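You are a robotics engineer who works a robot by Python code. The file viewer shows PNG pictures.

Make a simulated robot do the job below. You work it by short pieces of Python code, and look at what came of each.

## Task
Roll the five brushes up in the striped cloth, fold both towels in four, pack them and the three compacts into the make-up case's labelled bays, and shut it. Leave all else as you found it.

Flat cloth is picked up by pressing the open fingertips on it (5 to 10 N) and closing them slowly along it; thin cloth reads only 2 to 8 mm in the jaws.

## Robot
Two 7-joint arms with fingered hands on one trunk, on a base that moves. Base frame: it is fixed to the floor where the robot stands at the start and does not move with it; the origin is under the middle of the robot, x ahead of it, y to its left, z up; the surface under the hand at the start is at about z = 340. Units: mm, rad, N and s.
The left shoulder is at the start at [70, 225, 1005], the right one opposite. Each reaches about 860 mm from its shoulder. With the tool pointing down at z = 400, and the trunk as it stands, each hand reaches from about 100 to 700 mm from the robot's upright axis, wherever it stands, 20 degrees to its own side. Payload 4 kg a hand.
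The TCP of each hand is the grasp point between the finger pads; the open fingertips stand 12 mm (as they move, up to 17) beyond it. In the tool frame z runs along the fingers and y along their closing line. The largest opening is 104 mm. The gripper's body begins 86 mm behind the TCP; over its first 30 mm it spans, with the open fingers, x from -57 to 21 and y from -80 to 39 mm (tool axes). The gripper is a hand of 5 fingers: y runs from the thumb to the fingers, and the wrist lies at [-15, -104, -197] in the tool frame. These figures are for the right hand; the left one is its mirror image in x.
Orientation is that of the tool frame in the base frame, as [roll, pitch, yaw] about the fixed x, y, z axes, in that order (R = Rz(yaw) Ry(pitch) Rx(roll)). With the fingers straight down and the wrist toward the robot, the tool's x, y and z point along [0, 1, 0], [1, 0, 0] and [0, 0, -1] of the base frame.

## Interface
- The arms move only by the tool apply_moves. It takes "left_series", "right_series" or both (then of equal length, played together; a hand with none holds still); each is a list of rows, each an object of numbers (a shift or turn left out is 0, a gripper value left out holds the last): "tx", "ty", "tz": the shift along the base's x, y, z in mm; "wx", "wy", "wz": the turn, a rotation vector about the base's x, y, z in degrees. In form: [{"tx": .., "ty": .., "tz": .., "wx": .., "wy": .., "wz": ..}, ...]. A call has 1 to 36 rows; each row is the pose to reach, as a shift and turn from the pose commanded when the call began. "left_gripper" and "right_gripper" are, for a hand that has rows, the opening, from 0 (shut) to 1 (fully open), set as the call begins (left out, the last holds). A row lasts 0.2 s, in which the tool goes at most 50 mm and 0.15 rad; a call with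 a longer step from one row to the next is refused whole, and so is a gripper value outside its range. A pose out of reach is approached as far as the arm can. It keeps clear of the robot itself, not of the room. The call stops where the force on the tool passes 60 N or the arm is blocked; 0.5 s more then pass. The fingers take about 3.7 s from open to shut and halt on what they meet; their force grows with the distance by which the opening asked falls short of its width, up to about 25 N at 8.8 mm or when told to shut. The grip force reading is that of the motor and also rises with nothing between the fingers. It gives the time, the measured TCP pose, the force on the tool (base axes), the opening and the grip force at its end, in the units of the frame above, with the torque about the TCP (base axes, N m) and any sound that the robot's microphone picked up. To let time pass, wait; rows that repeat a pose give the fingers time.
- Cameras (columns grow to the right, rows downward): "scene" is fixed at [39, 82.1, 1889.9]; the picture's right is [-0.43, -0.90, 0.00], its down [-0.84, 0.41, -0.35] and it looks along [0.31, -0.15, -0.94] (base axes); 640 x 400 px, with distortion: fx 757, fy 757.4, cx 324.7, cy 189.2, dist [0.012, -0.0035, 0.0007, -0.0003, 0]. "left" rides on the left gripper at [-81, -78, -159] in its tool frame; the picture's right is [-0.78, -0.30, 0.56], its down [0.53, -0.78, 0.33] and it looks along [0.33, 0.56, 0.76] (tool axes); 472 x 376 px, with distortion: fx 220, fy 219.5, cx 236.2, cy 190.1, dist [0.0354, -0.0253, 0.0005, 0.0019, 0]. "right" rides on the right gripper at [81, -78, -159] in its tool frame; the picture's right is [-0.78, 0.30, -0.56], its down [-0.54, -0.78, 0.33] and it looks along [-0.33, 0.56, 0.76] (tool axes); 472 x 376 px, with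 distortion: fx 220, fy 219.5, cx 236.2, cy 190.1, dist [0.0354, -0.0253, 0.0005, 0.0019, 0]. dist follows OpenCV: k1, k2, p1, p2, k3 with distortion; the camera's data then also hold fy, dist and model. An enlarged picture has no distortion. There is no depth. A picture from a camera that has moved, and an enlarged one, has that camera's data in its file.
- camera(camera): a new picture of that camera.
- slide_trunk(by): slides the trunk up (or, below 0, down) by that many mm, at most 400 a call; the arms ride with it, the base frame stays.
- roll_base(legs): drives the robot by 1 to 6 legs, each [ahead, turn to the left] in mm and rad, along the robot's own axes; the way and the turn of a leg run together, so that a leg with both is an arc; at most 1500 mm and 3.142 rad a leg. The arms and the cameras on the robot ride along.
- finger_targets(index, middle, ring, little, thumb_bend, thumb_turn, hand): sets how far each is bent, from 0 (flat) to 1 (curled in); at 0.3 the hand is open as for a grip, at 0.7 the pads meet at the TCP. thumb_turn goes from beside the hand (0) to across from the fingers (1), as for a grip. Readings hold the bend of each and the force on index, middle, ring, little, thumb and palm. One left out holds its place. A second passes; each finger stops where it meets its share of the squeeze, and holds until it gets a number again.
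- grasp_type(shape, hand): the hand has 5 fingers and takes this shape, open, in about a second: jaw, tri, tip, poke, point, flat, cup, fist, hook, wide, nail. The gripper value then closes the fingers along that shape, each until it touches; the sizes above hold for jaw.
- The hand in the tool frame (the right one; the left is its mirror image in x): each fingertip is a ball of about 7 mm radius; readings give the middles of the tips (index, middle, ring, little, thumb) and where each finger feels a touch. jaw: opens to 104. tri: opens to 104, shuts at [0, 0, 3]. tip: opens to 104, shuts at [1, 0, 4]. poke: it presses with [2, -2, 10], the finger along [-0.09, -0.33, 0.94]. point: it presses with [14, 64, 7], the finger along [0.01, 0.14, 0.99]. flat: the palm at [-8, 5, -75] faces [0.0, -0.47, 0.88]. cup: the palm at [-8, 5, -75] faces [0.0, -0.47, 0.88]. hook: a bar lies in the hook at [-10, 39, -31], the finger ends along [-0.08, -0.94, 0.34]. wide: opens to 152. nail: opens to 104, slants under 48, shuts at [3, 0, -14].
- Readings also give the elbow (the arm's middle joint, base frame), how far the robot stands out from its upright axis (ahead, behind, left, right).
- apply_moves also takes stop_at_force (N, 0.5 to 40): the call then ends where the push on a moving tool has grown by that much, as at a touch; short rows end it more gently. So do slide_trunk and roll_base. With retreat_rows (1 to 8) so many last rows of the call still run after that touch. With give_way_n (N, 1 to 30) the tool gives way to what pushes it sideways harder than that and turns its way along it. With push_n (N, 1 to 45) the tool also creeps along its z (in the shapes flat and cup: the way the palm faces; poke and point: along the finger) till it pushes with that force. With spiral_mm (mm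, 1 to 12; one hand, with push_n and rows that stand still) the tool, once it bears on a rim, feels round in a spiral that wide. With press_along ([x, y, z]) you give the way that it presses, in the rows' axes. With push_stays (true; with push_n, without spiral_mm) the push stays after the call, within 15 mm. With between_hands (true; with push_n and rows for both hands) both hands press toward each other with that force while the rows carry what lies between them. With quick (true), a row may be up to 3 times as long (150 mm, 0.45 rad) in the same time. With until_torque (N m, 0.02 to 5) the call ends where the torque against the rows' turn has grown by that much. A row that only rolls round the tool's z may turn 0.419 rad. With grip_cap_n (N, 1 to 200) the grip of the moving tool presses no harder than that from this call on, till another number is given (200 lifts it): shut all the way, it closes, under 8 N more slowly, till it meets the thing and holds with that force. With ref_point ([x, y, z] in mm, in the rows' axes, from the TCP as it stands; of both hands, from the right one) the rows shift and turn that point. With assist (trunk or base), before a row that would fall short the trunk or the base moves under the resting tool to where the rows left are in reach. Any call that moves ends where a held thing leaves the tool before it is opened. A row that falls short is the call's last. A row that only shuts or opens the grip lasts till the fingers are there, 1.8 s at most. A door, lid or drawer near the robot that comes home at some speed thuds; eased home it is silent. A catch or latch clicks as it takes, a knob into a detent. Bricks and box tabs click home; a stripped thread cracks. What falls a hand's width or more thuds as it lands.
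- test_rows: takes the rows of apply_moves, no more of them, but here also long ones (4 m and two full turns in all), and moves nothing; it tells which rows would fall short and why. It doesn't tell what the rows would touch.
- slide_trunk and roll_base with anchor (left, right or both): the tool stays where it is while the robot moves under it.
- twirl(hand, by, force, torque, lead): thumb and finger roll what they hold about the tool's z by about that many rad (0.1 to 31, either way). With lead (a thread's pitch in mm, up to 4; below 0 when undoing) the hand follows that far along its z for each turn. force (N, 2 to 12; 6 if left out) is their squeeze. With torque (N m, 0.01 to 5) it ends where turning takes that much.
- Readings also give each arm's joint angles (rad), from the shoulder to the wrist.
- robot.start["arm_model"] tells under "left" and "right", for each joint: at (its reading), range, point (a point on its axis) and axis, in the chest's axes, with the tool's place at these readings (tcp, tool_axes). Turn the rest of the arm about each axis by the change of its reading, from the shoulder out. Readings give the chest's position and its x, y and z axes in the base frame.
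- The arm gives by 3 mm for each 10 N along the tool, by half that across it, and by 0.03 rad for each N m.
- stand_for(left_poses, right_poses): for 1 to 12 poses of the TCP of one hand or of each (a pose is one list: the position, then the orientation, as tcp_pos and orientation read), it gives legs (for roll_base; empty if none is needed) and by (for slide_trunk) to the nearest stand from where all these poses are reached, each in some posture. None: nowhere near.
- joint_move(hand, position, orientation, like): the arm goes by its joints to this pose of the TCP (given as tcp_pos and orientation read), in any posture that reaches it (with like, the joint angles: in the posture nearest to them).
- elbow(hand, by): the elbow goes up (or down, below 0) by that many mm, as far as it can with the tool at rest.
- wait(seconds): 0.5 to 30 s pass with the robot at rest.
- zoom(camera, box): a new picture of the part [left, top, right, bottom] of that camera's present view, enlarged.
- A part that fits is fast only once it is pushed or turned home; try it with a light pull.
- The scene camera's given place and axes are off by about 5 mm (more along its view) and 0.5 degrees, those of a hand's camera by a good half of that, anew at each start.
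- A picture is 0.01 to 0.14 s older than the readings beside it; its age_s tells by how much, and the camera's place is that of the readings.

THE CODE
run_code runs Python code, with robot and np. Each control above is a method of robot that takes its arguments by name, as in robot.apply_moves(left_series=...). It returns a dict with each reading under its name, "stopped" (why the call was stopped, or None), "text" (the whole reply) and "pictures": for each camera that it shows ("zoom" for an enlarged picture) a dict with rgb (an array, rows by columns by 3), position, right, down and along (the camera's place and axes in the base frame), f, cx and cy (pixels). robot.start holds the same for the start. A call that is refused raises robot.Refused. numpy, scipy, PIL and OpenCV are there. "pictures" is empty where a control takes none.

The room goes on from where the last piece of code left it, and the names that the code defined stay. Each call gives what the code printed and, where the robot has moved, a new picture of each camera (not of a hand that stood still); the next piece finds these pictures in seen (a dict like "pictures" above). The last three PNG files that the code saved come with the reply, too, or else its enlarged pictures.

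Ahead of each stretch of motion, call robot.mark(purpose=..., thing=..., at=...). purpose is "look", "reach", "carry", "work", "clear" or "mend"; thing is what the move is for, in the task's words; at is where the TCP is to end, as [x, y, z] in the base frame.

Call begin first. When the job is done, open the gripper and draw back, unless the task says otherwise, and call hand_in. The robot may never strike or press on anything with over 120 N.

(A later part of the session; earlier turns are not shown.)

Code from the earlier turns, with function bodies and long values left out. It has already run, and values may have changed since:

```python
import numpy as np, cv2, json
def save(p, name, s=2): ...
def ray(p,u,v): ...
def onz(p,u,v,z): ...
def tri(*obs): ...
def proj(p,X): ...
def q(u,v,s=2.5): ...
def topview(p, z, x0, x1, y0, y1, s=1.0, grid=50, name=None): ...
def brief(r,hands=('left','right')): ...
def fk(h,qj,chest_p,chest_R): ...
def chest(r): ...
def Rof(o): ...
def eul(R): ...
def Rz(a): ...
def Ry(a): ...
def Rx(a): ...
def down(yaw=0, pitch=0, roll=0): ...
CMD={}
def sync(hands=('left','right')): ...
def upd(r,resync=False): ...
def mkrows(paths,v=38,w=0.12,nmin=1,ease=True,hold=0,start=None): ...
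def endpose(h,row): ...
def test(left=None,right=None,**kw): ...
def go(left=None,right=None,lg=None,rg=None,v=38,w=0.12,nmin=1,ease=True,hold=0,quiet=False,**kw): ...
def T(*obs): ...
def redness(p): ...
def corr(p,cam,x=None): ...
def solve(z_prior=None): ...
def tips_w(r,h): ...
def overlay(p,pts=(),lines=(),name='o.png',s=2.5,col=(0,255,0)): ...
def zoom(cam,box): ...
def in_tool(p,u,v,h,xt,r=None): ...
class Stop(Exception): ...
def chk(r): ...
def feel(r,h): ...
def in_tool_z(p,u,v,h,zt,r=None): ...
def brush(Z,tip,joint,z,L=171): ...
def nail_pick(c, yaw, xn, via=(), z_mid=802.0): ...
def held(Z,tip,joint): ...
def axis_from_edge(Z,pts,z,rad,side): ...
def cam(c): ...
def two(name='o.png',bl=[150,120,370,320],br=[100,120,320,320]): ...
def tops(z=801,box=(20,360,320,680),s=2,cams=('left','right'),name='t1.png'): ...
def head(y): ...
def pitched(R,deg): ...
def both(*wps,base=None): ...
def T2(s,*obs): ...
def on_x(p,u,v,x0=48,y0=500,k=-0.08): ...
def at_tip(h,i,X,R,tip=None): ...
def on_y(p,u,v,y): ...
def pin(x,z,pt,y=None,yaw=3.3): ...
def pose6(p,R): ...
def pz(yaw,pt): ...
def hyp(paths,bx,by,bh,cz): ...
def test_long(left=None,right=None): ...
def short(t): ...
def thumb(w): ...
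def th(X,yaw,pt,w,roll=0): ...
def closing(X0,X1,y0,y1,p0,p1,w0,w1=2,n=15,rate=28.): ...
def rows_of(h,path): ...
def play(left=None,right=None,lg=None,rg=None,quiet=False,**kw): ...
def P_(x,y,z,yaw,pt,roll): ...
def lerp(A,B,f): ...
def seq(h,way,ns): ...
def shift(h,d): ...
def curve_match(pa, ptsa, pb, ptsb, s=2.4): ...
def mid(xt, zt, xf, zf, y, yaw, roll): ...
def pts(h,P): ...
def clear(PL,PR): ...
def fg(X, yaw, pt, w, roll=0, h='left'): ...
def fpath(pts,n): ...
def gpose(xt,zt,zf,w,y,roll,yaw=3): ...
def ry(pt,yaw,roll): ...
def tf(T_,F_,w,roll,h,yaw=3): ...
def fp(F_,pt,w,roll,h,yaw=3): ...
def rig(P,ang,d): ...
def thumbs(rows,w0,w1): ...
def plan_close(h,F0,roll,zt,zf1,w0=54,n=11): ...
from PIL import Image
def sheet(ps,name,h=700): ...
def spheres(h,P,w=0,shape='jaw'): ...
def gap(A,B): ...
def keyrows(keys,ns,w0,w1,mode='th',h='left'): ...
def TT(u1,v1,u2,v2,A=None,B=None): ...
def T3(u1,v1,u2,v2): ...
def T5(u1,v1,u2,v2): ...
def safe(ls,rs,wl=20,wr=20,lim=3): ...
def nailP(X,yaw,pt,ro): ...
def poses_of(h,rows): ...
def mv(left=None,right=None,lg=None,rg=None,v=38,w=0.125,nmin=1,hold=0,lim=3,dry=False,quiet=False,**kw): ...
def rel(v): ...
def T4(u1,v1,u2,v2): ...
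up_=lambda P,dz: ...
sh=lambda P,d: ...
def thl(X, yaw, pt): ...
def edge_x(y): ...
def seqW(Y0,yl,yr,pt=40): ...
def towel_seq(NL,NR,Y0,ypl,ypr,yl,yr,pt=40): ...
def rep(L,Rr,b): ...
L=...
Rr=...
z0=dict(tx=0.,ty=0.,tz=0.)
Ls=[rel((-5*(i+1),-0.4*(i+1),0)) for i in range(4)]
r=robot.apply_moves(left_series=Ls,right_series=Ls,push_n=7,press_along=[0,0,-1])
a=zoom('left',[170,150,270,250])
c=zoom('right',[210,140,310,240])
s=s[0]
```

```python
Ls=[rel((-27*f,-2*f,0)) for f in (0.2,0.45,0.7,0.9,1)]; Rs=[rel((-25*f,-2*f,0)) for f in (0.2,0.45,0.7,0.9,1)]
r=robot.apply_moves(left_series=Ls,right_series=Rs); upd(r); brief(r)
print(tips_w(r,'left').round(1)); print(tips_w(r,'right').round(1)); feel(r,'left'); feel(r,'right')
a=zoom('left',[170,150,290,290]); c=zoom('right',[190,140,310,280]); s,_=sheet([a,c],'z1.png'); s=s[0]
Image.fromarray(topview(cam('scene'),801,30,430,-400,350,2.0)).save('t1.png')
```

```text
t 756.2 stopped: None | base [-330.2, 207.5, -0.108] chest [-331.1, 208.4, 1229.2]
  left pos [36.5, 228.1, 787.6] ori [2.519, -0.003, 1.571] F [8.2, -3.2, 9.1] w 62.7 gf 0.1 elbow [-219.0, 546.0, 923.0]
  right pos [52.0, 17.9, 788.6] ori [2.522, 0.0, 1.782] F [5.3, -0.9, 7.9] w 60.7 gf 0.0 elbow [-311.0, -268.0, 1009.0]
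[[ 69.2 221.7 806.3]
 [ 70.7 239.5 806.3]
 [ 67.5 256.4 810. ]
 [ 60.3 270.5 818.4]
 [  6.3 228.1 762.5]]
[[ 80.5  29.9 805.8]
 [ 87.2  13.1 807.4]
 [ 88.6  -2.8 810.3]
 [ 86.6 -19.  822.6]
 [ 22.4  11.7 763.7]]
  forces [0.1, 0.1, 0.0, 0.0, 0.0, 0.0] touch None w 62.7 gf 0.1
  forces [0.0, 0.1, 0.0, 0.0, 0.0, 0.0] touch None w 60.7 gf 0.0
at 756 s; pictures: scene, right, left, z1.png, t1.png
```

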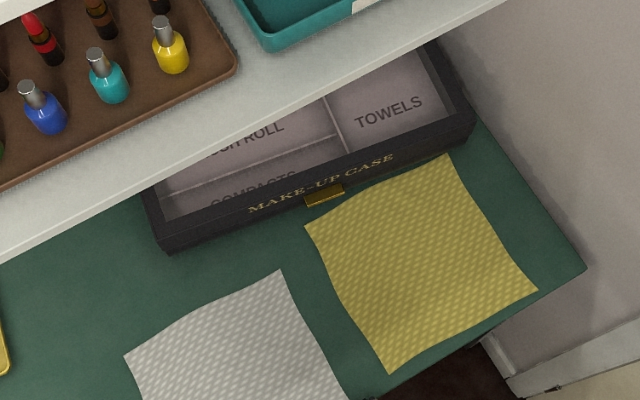

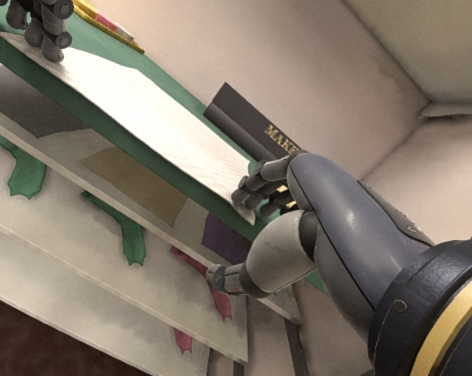

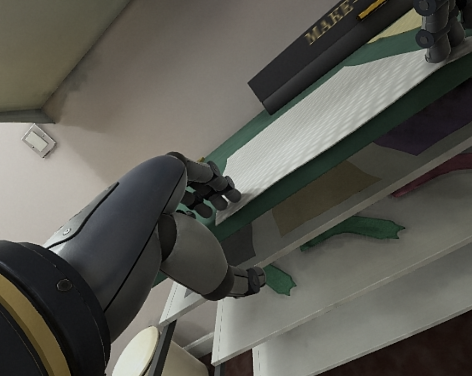

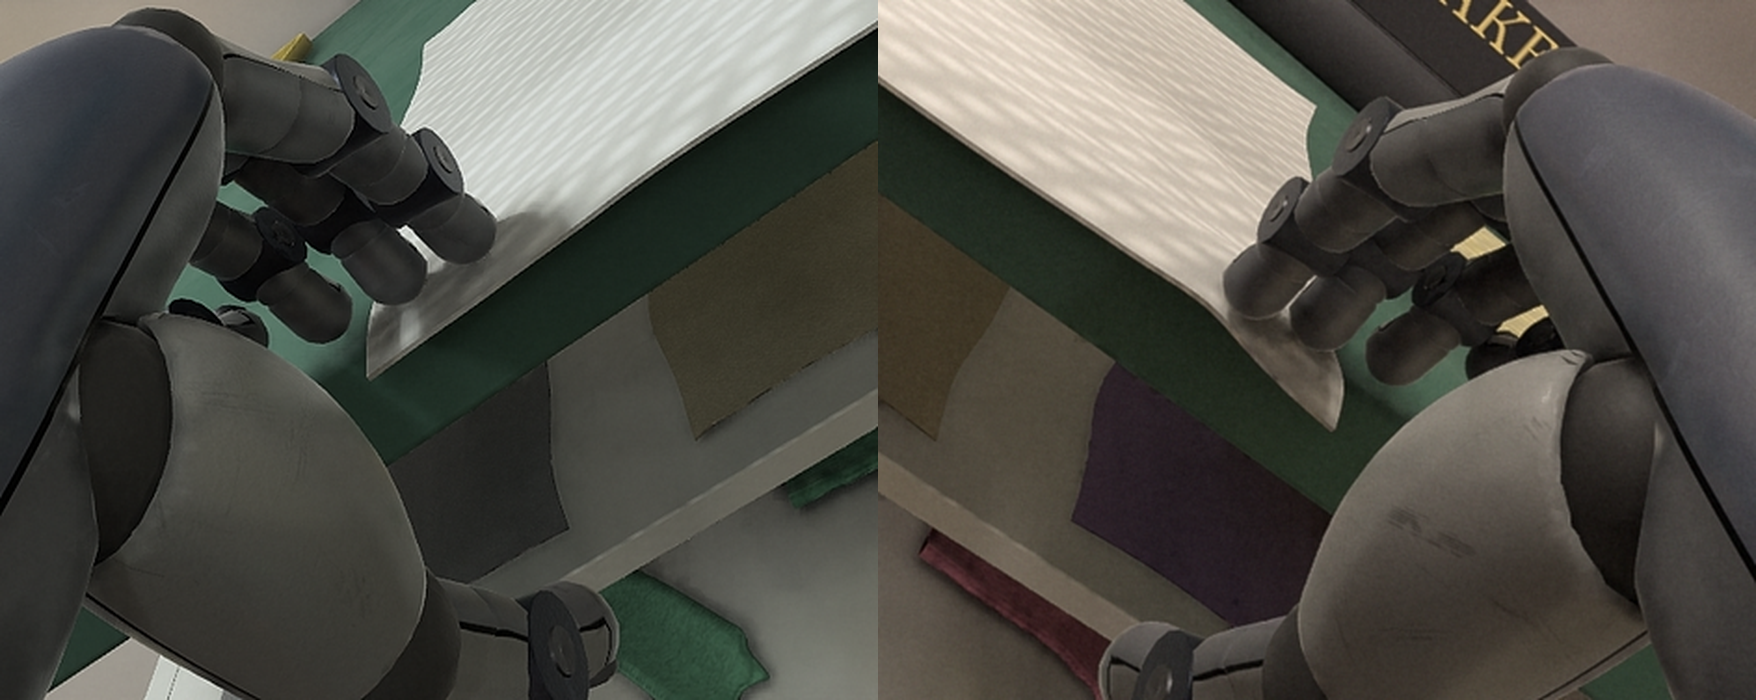

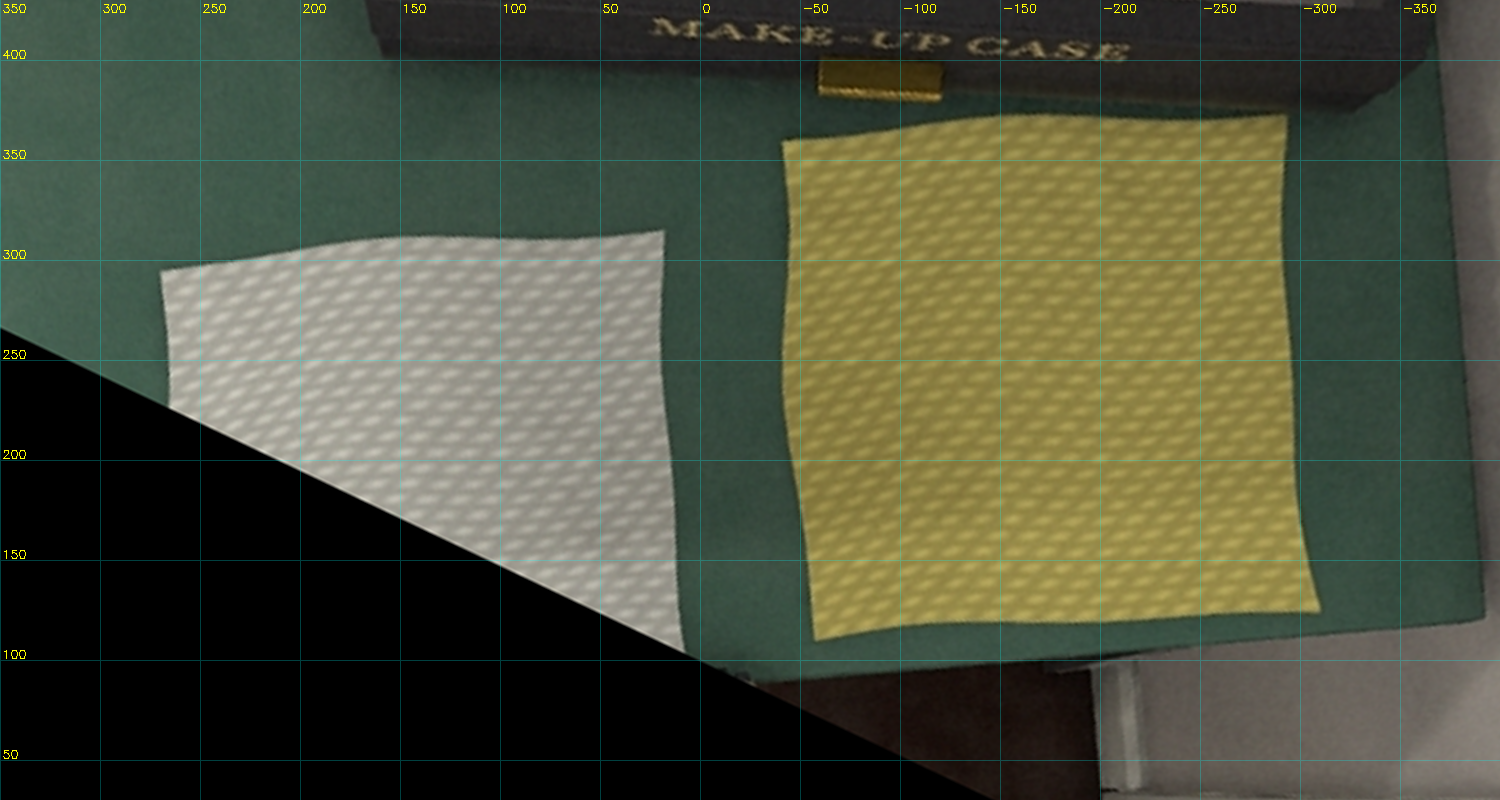

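```python
robot.mark(purpose='reach',thing='white towel',at=[80,20,814])
CMD['left']=fg((67,230.4,804.6),0,35,62); CMD['right']=fg((83,22.4,804.6),12,35,62,0,'right')
L,wl=keyrows([((3.9,228,760.4),0,35,0),((9,228.5,768.5),0,36.5,0),((38,231,783),0,42,0),((53,233,795),0,48,0),((59,234,807.5),0,50,0),((60,234,809),0,50,0)],[1,3,3,4,2],62,0,'th','left')
Rr,wr=keyrows([((20.9,11.7,760.4),12,35,0),((26,12,768.5),14,36.5,0),((55,14,783),20,42,0),((70,17,795),28,48,0),((76,18,807.5),35,50,0),((77,18,809),35,50,0)],[1,3,3,4,2],62,0,'th','right')
print([(P[0]+P[1]@np.array([0,u/2+7.3,4]))[[0,2]].round(0).tolist() for P,u in zip(L,wl)])
print(robot.test_rows(left_series=rows_of('left',L),right_series=rows_of('right',Rr))['text'].split('\n')[0])
r=play(left=L,right=Rr,lg=0,rg=0,grip_cap_n=20)
print(tips_w(r,'left').round(1)); print(tips_w(r,'right').round(1)); print(CMD['left'][0],CMD['right'][0])
a=zoom('left',[170,150,310,290]); c=zoom('right',[170,150,310,290]); s,_=sheet([a,c],'z1.png'); s=s[0]
```

```text
[[67.0, 810.0], [71.0, 813.0], [75.0, 816.0], [79.0, 819.0], [79.0, 820.0], [79.0, 822.0], [79.0, 822.0], [77.0, 822.0], [74.0, 821.0], [72.0, 820.0], [70.0, 819.0], [70.0, 819.0], [70.0, 820.0]]
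every row is in reach
t 760.2 stopped: stopped in row 13 (right hand): the held thing left the tool; the commanded pose is now the measured one | base [-330.2, 207.5, -0.108] chest [-330.9, 208.0, 1229.7]
  left pos [62.8, 233.8, 814.9] ori [2.272, 0.0, 1.571] F [1.7, -4.5, 0.9] w 6.2 gf 20.5 elbow [-205.0, 549.0, 925.0]
  right pos [79.7, 18.3, 817.1] ori [2.271, -0.002, 2.179] F [-2.6, -0.4, -0.6] w 4.0 gf 0.1 elbow [-268.0, -297.0, 1046.0]
[[ 60.7 228.5 810.8]
 [ 84.4 244.9 835. ]
 [ 71.1 261.4 825.2]
 [ 63.2 275.8 834.3]
 [ 68.4 239.4 827.9]]
[[ 76.1  23.1 814. ]
 [101.1  19.7 834. ]
 [101.2  -1.4 825.3]
 [103.1 -18.5 832.8]
 [ 86.8  17.3 826. ]]
[ 62.8 233.8 814.9] [ 79.7  18.3 817.1]
at 760 s; pictures: scene, right, left, z1.png
```

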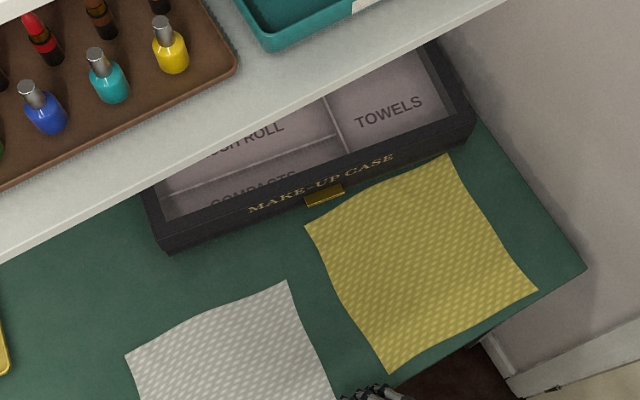

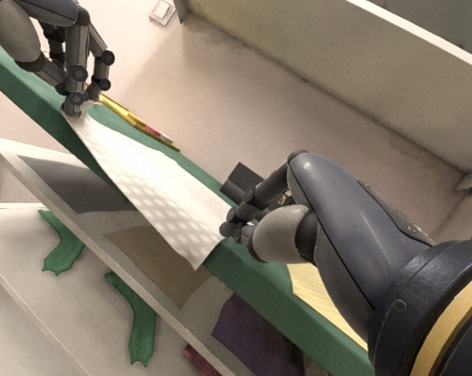

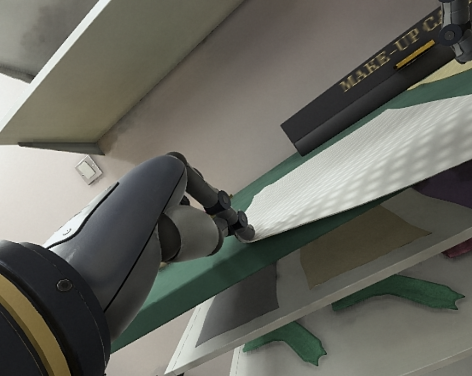

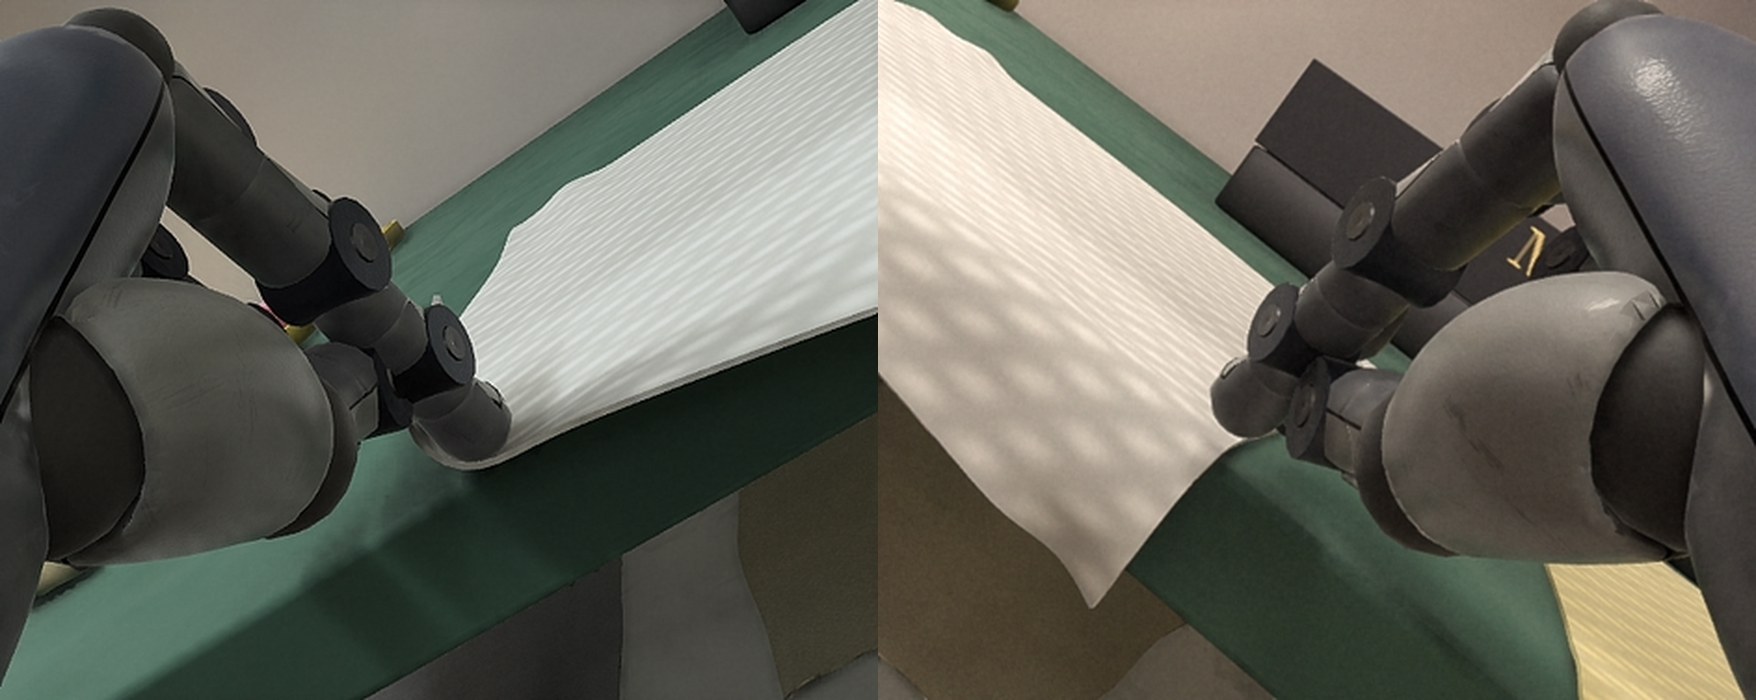

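```python
print(r['left_bend'],r['right_bend'])
for y in (0,10,20,30,40,50):
    o,d=ray(c,*q(1093-878,607,s)); print('corner',(o+d*(y-o[1])/d[1]).round(0), end=' ')
    o,d=ray(c,*q(1235-878,443,s)); print('side',(o+d*(y-o[1])/d[1]).round(0))
print(c['position'])
a=zoom('left',[372,130,472,230]); c2=zoom('right',[20,50,140,170]); sheet([a,c2],'z1.png')
Image.fromarray(topview(cam('scene'),801,30,430,-400,350,2.0)).save('t1.png')
```

```text
[0.73, 0.54, 0.66, 0.66, 0.72, 1.0] [0.72, 0.56, 0.68, 0.68, 0.7, 1.0]
corner [-39.  -0. 824.] side [-32.   0. 837.]
corner [ 10.  10. 800.] side [ 20.  10. 822.]
corner [ 58.  20. 776.] side [ 73.  20. 807.]
corner [107.  30. 752.] side [126.  30. 792.]
corner [155.  40. 728.] side [179.  40. 777.]
corner [204.  50. 704.] side [232.  50. 762.]
[-108.   -14.3  858.4]
at 761 s; pictures: z1.png, t1.png
```

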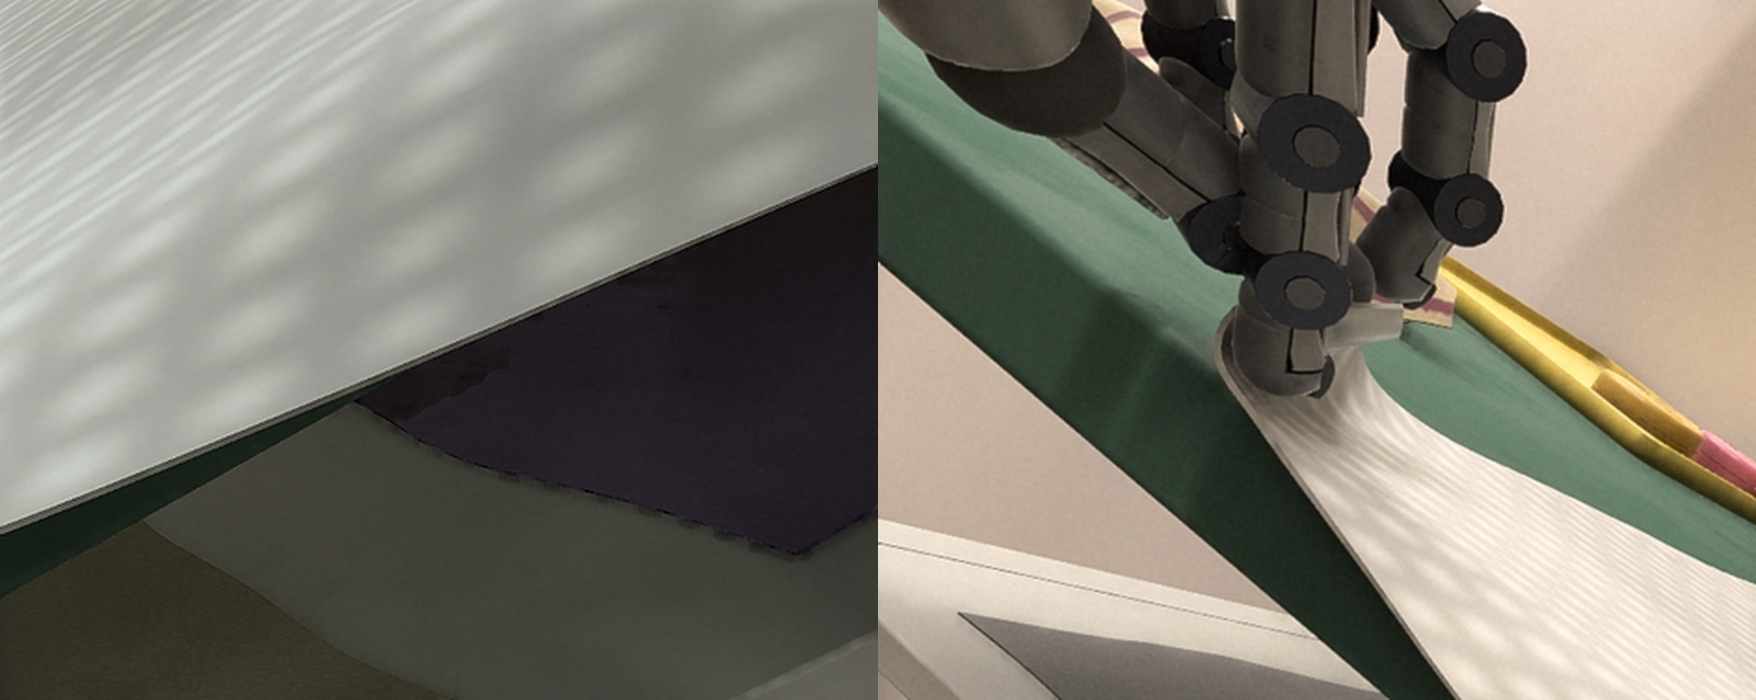

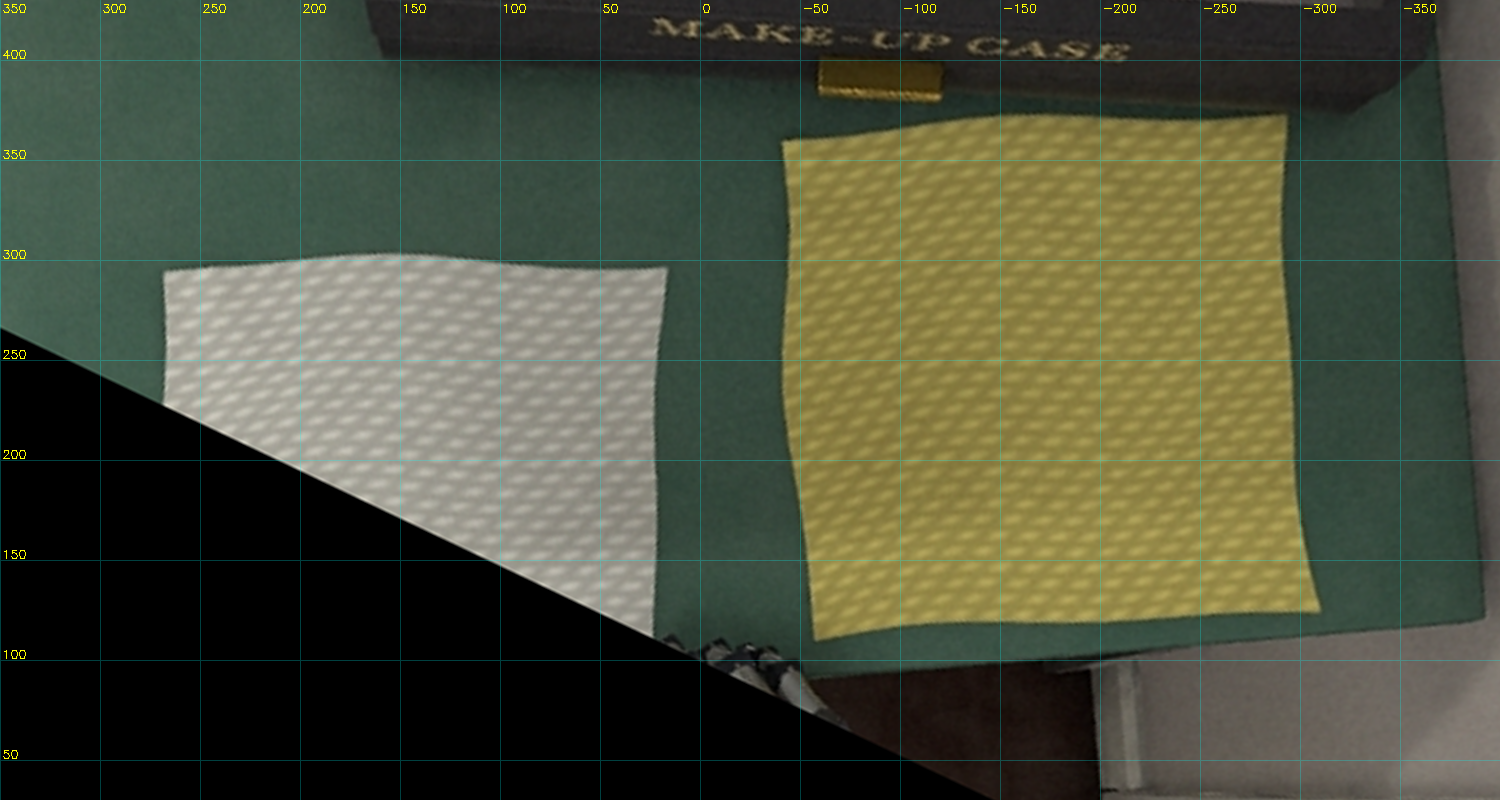

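```python
robot.mark(purpose='mend',thing='white towel',at=[78,46,790])
tl=CMD['left'][0]+CMD['left'][1]@thumb(0); tr=CMD['right'][0]+CMD['right'][1]@thumb(0); print(tl,tr)
L,wl=keyrows([(tl,0,50,0),((58,232,803),0,50,0),((57,230,800),0,50,0),((57,230,800),0,50,0)],[3,3,6],0,28,'th','left')
Rr,wr=keyrows([(tr,35,50,0),((42,2,794),35,50,0),((30,6,768),35,50,0),((42,20,760),35,50,0),((62,36,761),35,50,0)],[3,4,2,3],0,56,'th','right')
print([(P[0]+P[1]@np.array([0,u/2+7.3,4])).round(0).tolist() for P,u in zip(Rr,wr)])
print(robot.test_rows(left_series=rows_of('left',L),right_series=rows_of('right',Rr))['text'].split('\n')[0])
r=play(left=L,right=Rr,lg=28/104,rg=56/104)
print(tips_w(r,'left').round(1)); print(tips_w(r,'right').round(1))
a=zoom('left',[170,150,310,290]); c=zoom('right',[150,160,310,320]); s,_=sheet([a,c],'z1.png'); s=s[0]
```

```text
[ 60.1 233.8 807. ] [ 77.4  16.8 809.2]
[[77.0, 20.0, 819.0], [68.0, 17.0, 819.0], [59.0, 14.0, 818.0], [59.0, 17.0, 816.0], [59.0, 20.0, 813.0], [59.0, 23.0, 811.0], [59.0, 26.0, 809.0], [68.0, 36.0, 809.0], [77.0, 45.0, 810.0], [87.0, 52.0, 814.0], [93.0, 57.0, 814.0], [100.0, 63.0, 815.0]]
every row is in reach
t 763.5 stopped: None | base [-330.2, 207.5, -0.108] chest [-331.0, 208.1, 1229.7]
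  left pos [68.2, 229.9, 818.8] ori [2.274, 0.0, 1.571] F [2.1, -5.4, 1.2] w 29.7 gf 0.0 elbow [-202.0, 546.0, 924.0]
  right pos [78.9, 47.9, 790.3] ori [2.271, -0.002, 2.179] F [-3.3, -3.0, 1.6] w 56.3 gf 0.0 elbow [-262.0, -276.0, 1018.0]
[[ 84.6 223.8 832. ]
 [ 85.  241.6 832.4]
 [ 81.4 257.4 834.7]
 [ 74.1 271.8 844. ]
 [ 56.1 230.7 799.3]]
[[ 97.2  67.3 814. ]
 [106.6  53.  814.6]
 [113.8  38.3 817.7]
 [115.   23.1 827. ]
 [ 62.2  35.6 760.6]]
at 763 s; pictures: scene, right, left, z1.png
```

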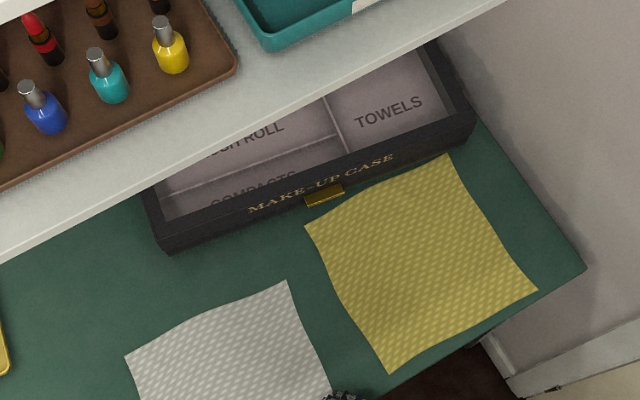

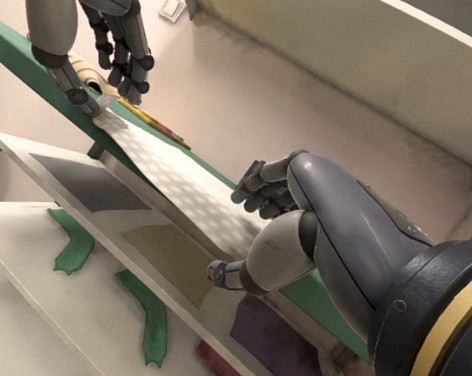

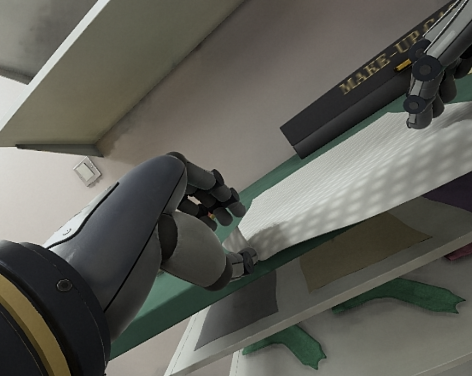

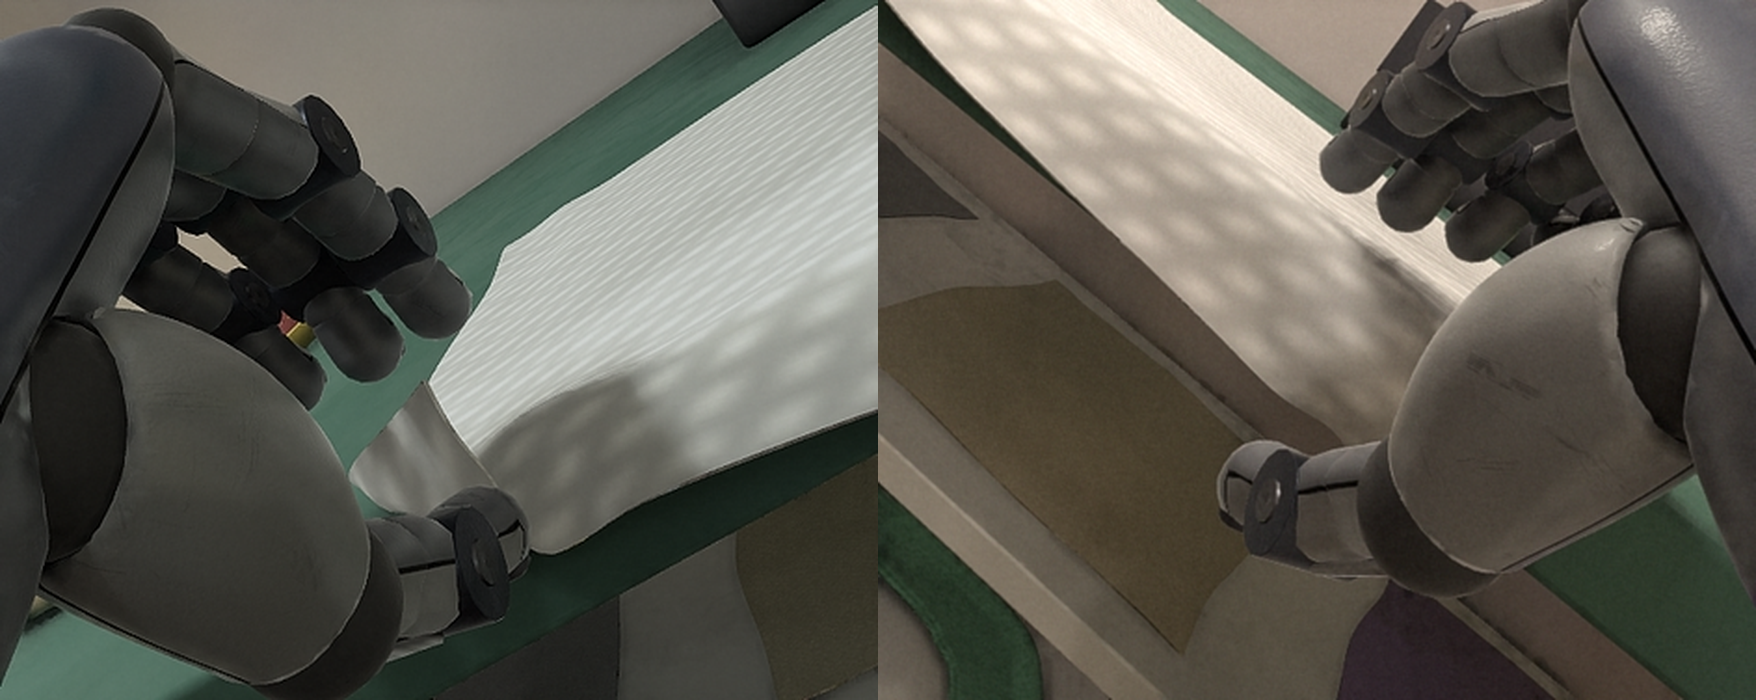

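```python
a=zoom('left',[200,195,290,285]); c=zoom('right',[60,60,150,150]); s,_=sheet([a,c],'z1.png'); s=s[0]
```

```text
at 763 s; pictures: z1.png
```

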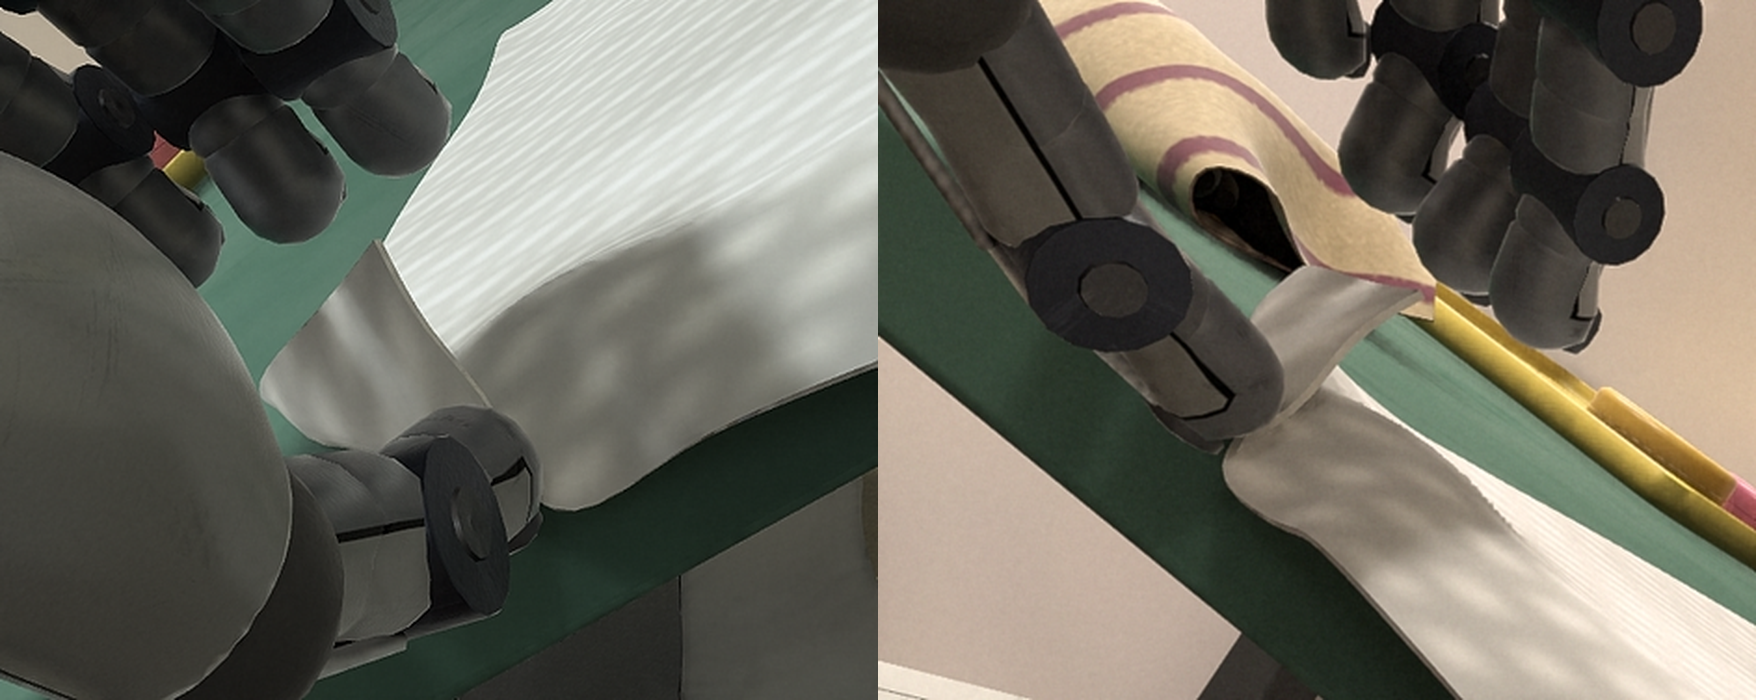

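```python
for n,t in dict(tip=(377,243,1418,292),bend=(263,385,1300,268),curl=(560,510,1226,470),ne=(470,380,1325,365)).items(): print(n,*T4(*t))
```

```text
tip [ 72.1 228.  822.5] [0.0, 0.0]
bend [ 76.1 253.3 814.6] [0.6, 0.6]
curl [ 59.3 223.3 790. ] [0.2, 0.2]
ne [ 62.7 224.  807.2] [1.1, 1.1]
at 763 s; pictures: none, as the robot has not moved
```

```python
robot.mark(purpose='reach',thing='white towel',at=[77,40,816])
L,wl=keyrows([((57,230,800),0,50,0),((57,233,801),0,41,0),((59,235,806),0,42,0),((59,235,808),0,44,0)],[2,4,6],28,0,'th','left')
Rr,wr=keyrows([((62,36,761),35,50,0),((64,38,778),35,50,0),((68,39,796),35,50,0),((72,39,806),35,48,0),((72,39,808),35,48,0)],[2,4,4,2],56,0,'th','right')
print([(P[0]+P[1]@np.array([0,u/2+7.3,4]))[[0,2]].round(0).tolist() for P,u in zip(Rr,wr)])
r=play(left=L,right=Rr,lg=0,rg=0,grip_cap_n=18)
print(tips_w(r,'left').round(1)); print(tips_w(r,'right').round(1)); print(r['left_bend'],r['right_bend'])
a=zoom('left',[170,150,310,290]); c=zoom('right',[170,150,310,290]); s,_=sheet([a,c],'z1.png'); s=s[0]
```

```text
[[98.0, 819.0], [96.0, 823.0], [94.0, 823.0], [92.0, 824.0], [90.0, 824.0], [88.0, 824.0], [87.0, 822.0], [85.0, 820.0], [83.0, 818.0], [81.0, 817.0], [81.0, 818.0], [81.0, 819.0]]
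t 766.2 stopped: None | base [-330.2, 207.5, -0.108] chest [-331.0, 208.1, 1229.7]
  left pos [62.1, 234.7, 815.3] ori [2.372, -0.001, 1.572] F [1.5, -5.2, 0.6] w 0.0 gf 17.7 elbow [-208.0, 552.0, 926.0]
  right pos [74.5, 41.0, 816.5] ori [2.302, -0.002, 2.177] F [-2.3, 1.0, -1.2] w 0.0 gf 17.6 elbow [-272.0, -290.0, 1035.0]
[[ 60.9 227.6 812.5]
 [ 69.8 245.5 814.4]
 [ 61.9 262.5 815.8]
 [ 54.4 277.7 825.6]
 [ 62.9 237.5 814.1]]
[[ 76.5  48.4 815.8]
 [ 84.4  36.3 817.9]
 [ 90.1  18.1 815.4]
 [ 91.8   2.1 825.3]
 [ 73.   39.  807.4]]
[0.72, 0.7, 0.72, 0.72, 0.7, 1.0] [0.69, 0.71, 0.72, 0.72, 0.7, 1.0]
at 766 s; pictures: scene, right, left, z1.png
```

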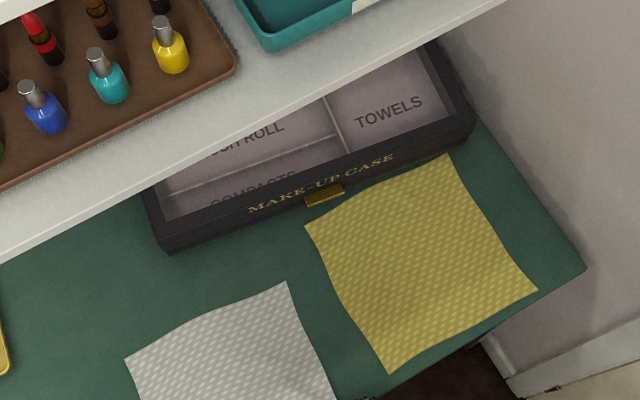

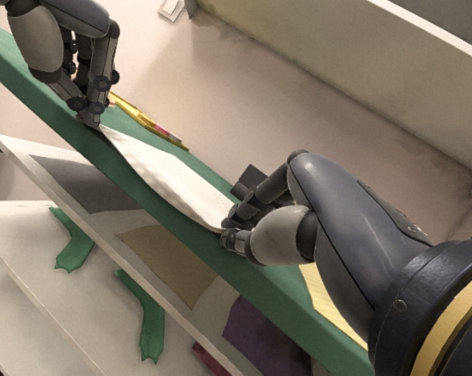

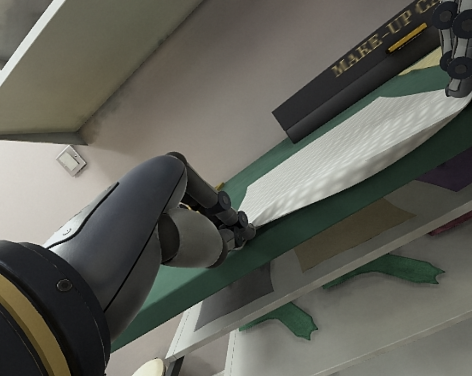

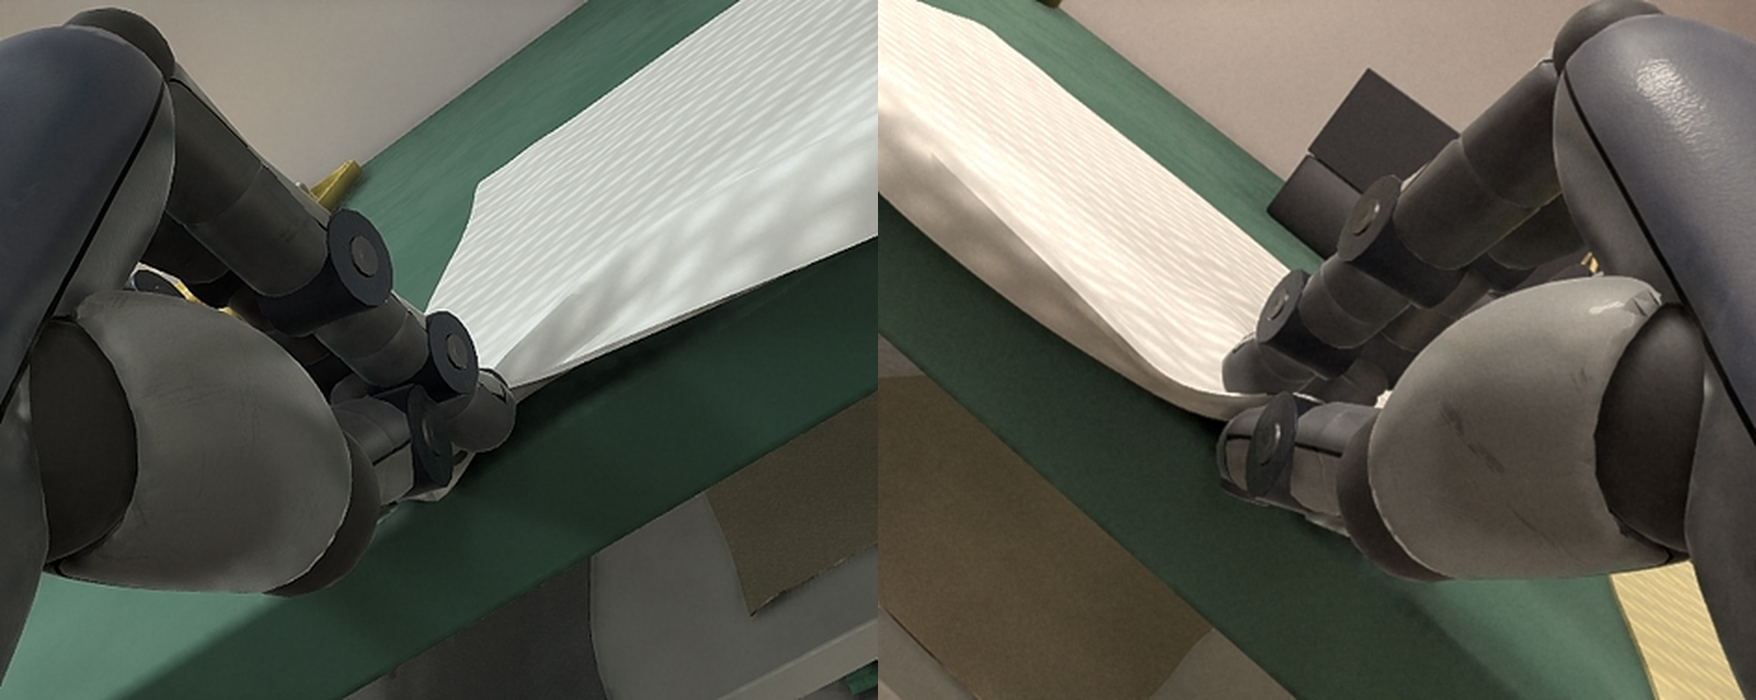

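```python
def pair(C,phi,half,yl,yr,pl,pr=None):
    n=np.array([-np.sin(np.radians(phi)),np.cos(np.radians(phi)),0.]); C=np.array(C,float)
    pr=pl if pr is None else pr
    return thl(C+half*n,yl,pl),thl(C-half*n,yr,pr)
robot.mark(purpose='work',thing='white towel',at=[115,40,915])
A1,B1=pair((76,138,830),3,99,0,35,43,46); A2,B2=pair((108,138,862),2,99,-2,33,42,44)
r=mv(left=[A1,A2],right=[B1,B2],v=20,w=0.1,quiet=True)
r=robot.slide_trunk(by=55); upd(r,True); brief(r)
a=cam('left'); c=cam('right'); s,_=sheet([a,c],'z1.png'); s=s[0]
```

```text
rows 5 gap 99 zmin {'left': 811, 'right': 811} reach True
t 769.1 stopped: None | base [-330.2, 207.5, -0.108] chest [-330.8, 208.0, 1284.8]
  left pos [102.1, 236.7, 919.2] ori [2.41, 0.0, 1.536] F [0.6, -5.6, 0.3] w 0.0 gf 17.8 elbow [-177.0, 562.0, 990.0]
  right pos [109.8, 38.1, 919.2] ori [2.372, -0.001, 2.15] F [-0.8, -1.4, 0.4] w 0.0 gf 18.3 elbow [-276.0, -290.0, 1090.0]
at 769 s; pictures: scene, right, left, z1.png
```

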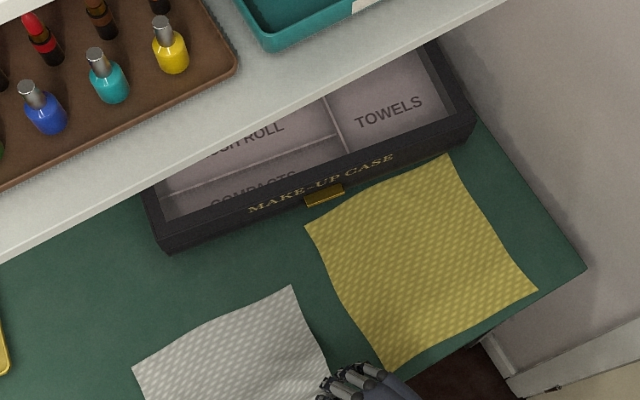

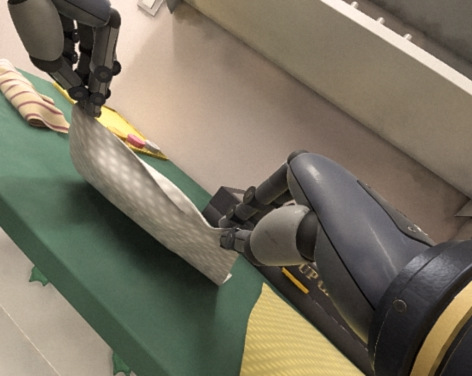

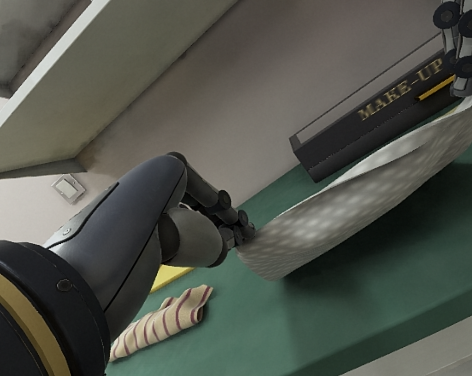

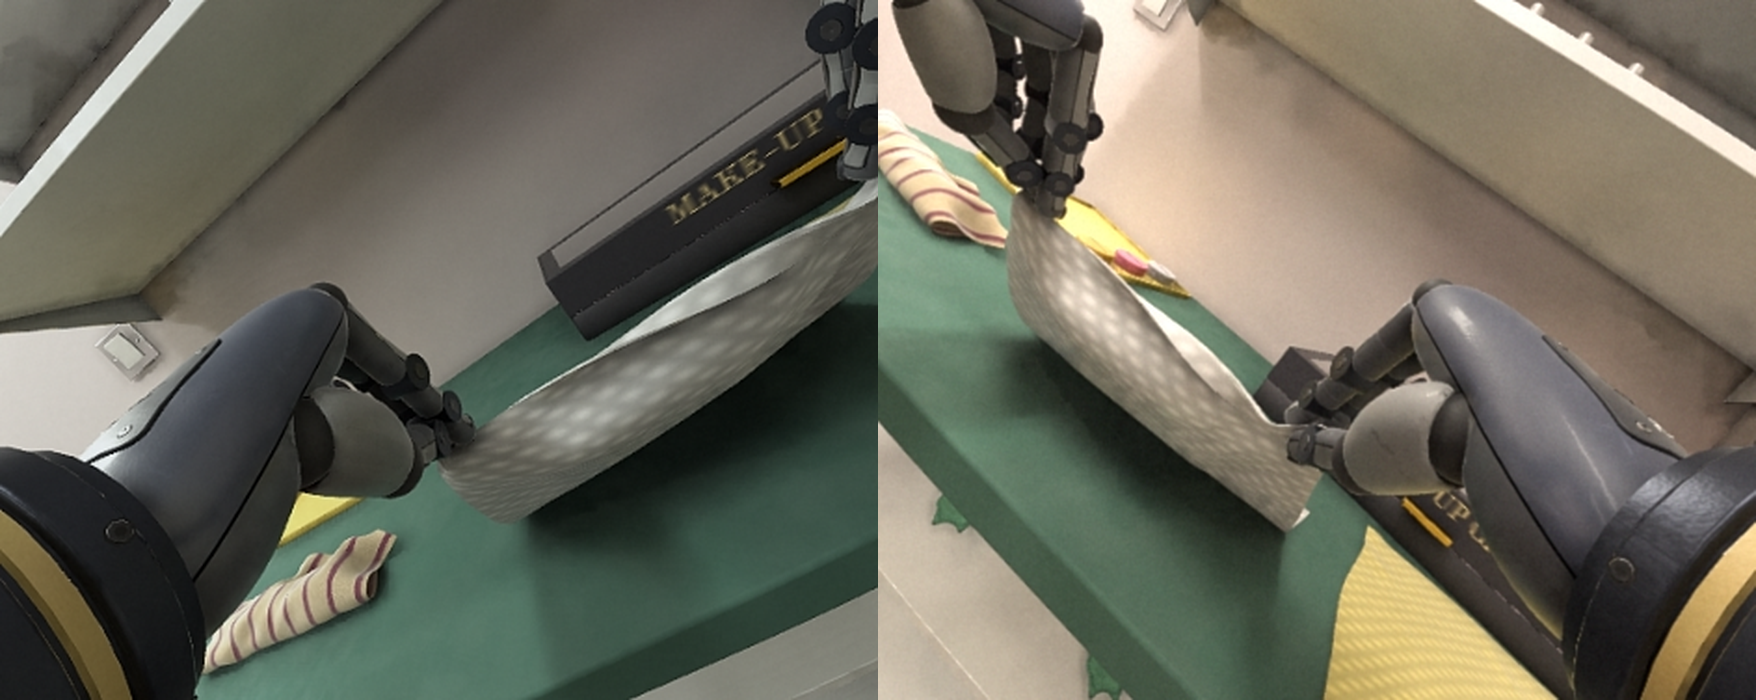

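```python
robot.mark(purpose='work',thing='white towel',at=[72,140,1052])
W=[pair((150,140,995),-3,103,-8,28,40),pair((178,143,1046),-35,106,-32,5,40),pair((180,146,1052),-62,107,-52,-15,40),pair((179,150,1050),-85.3,107,-66,-30,40)]
mv(left=[w_[0] for w_ in W],right=[w_[1] for w_ in W],v=28,w=0.1,dry=True)
r=mv(left=[w_[0] for w_ in W],right=[w_[1] for w_ in W],v=28,w=0.1)
a=cam('left'); c=cam('right'); s,_=sheet([a,c],'z1.png'); s=s[0]
```

```text
rows 16 gap 101 zmin {'left': 919, 'right': 919} reach True
rows 16 gap 101 zmin {'left': 919, 'right': 919} reach True
t 772.9 stopped: None | base [-330.2, 207.5, -0.108] chest [-330.9, 208.2, 1285.0]
  left pos [285.0, 161.0, 1052.9] ori [2.44, 0.001, 0.416] F [0.3, -3.4, -0.1] w 0.0 gf 3.0 elbow [43.0, 594.0, 1240.0]
  right pos [70.6, 142.2, 1052.4] ori [2.447, 0.004, 1.046] F [-1.2, -1.3, 1.6] w 0.0 gf 17.7 elbow [-176.0, -24.1, 973.0]
at 773 s; pictures: scene, right, left, z1.png
```

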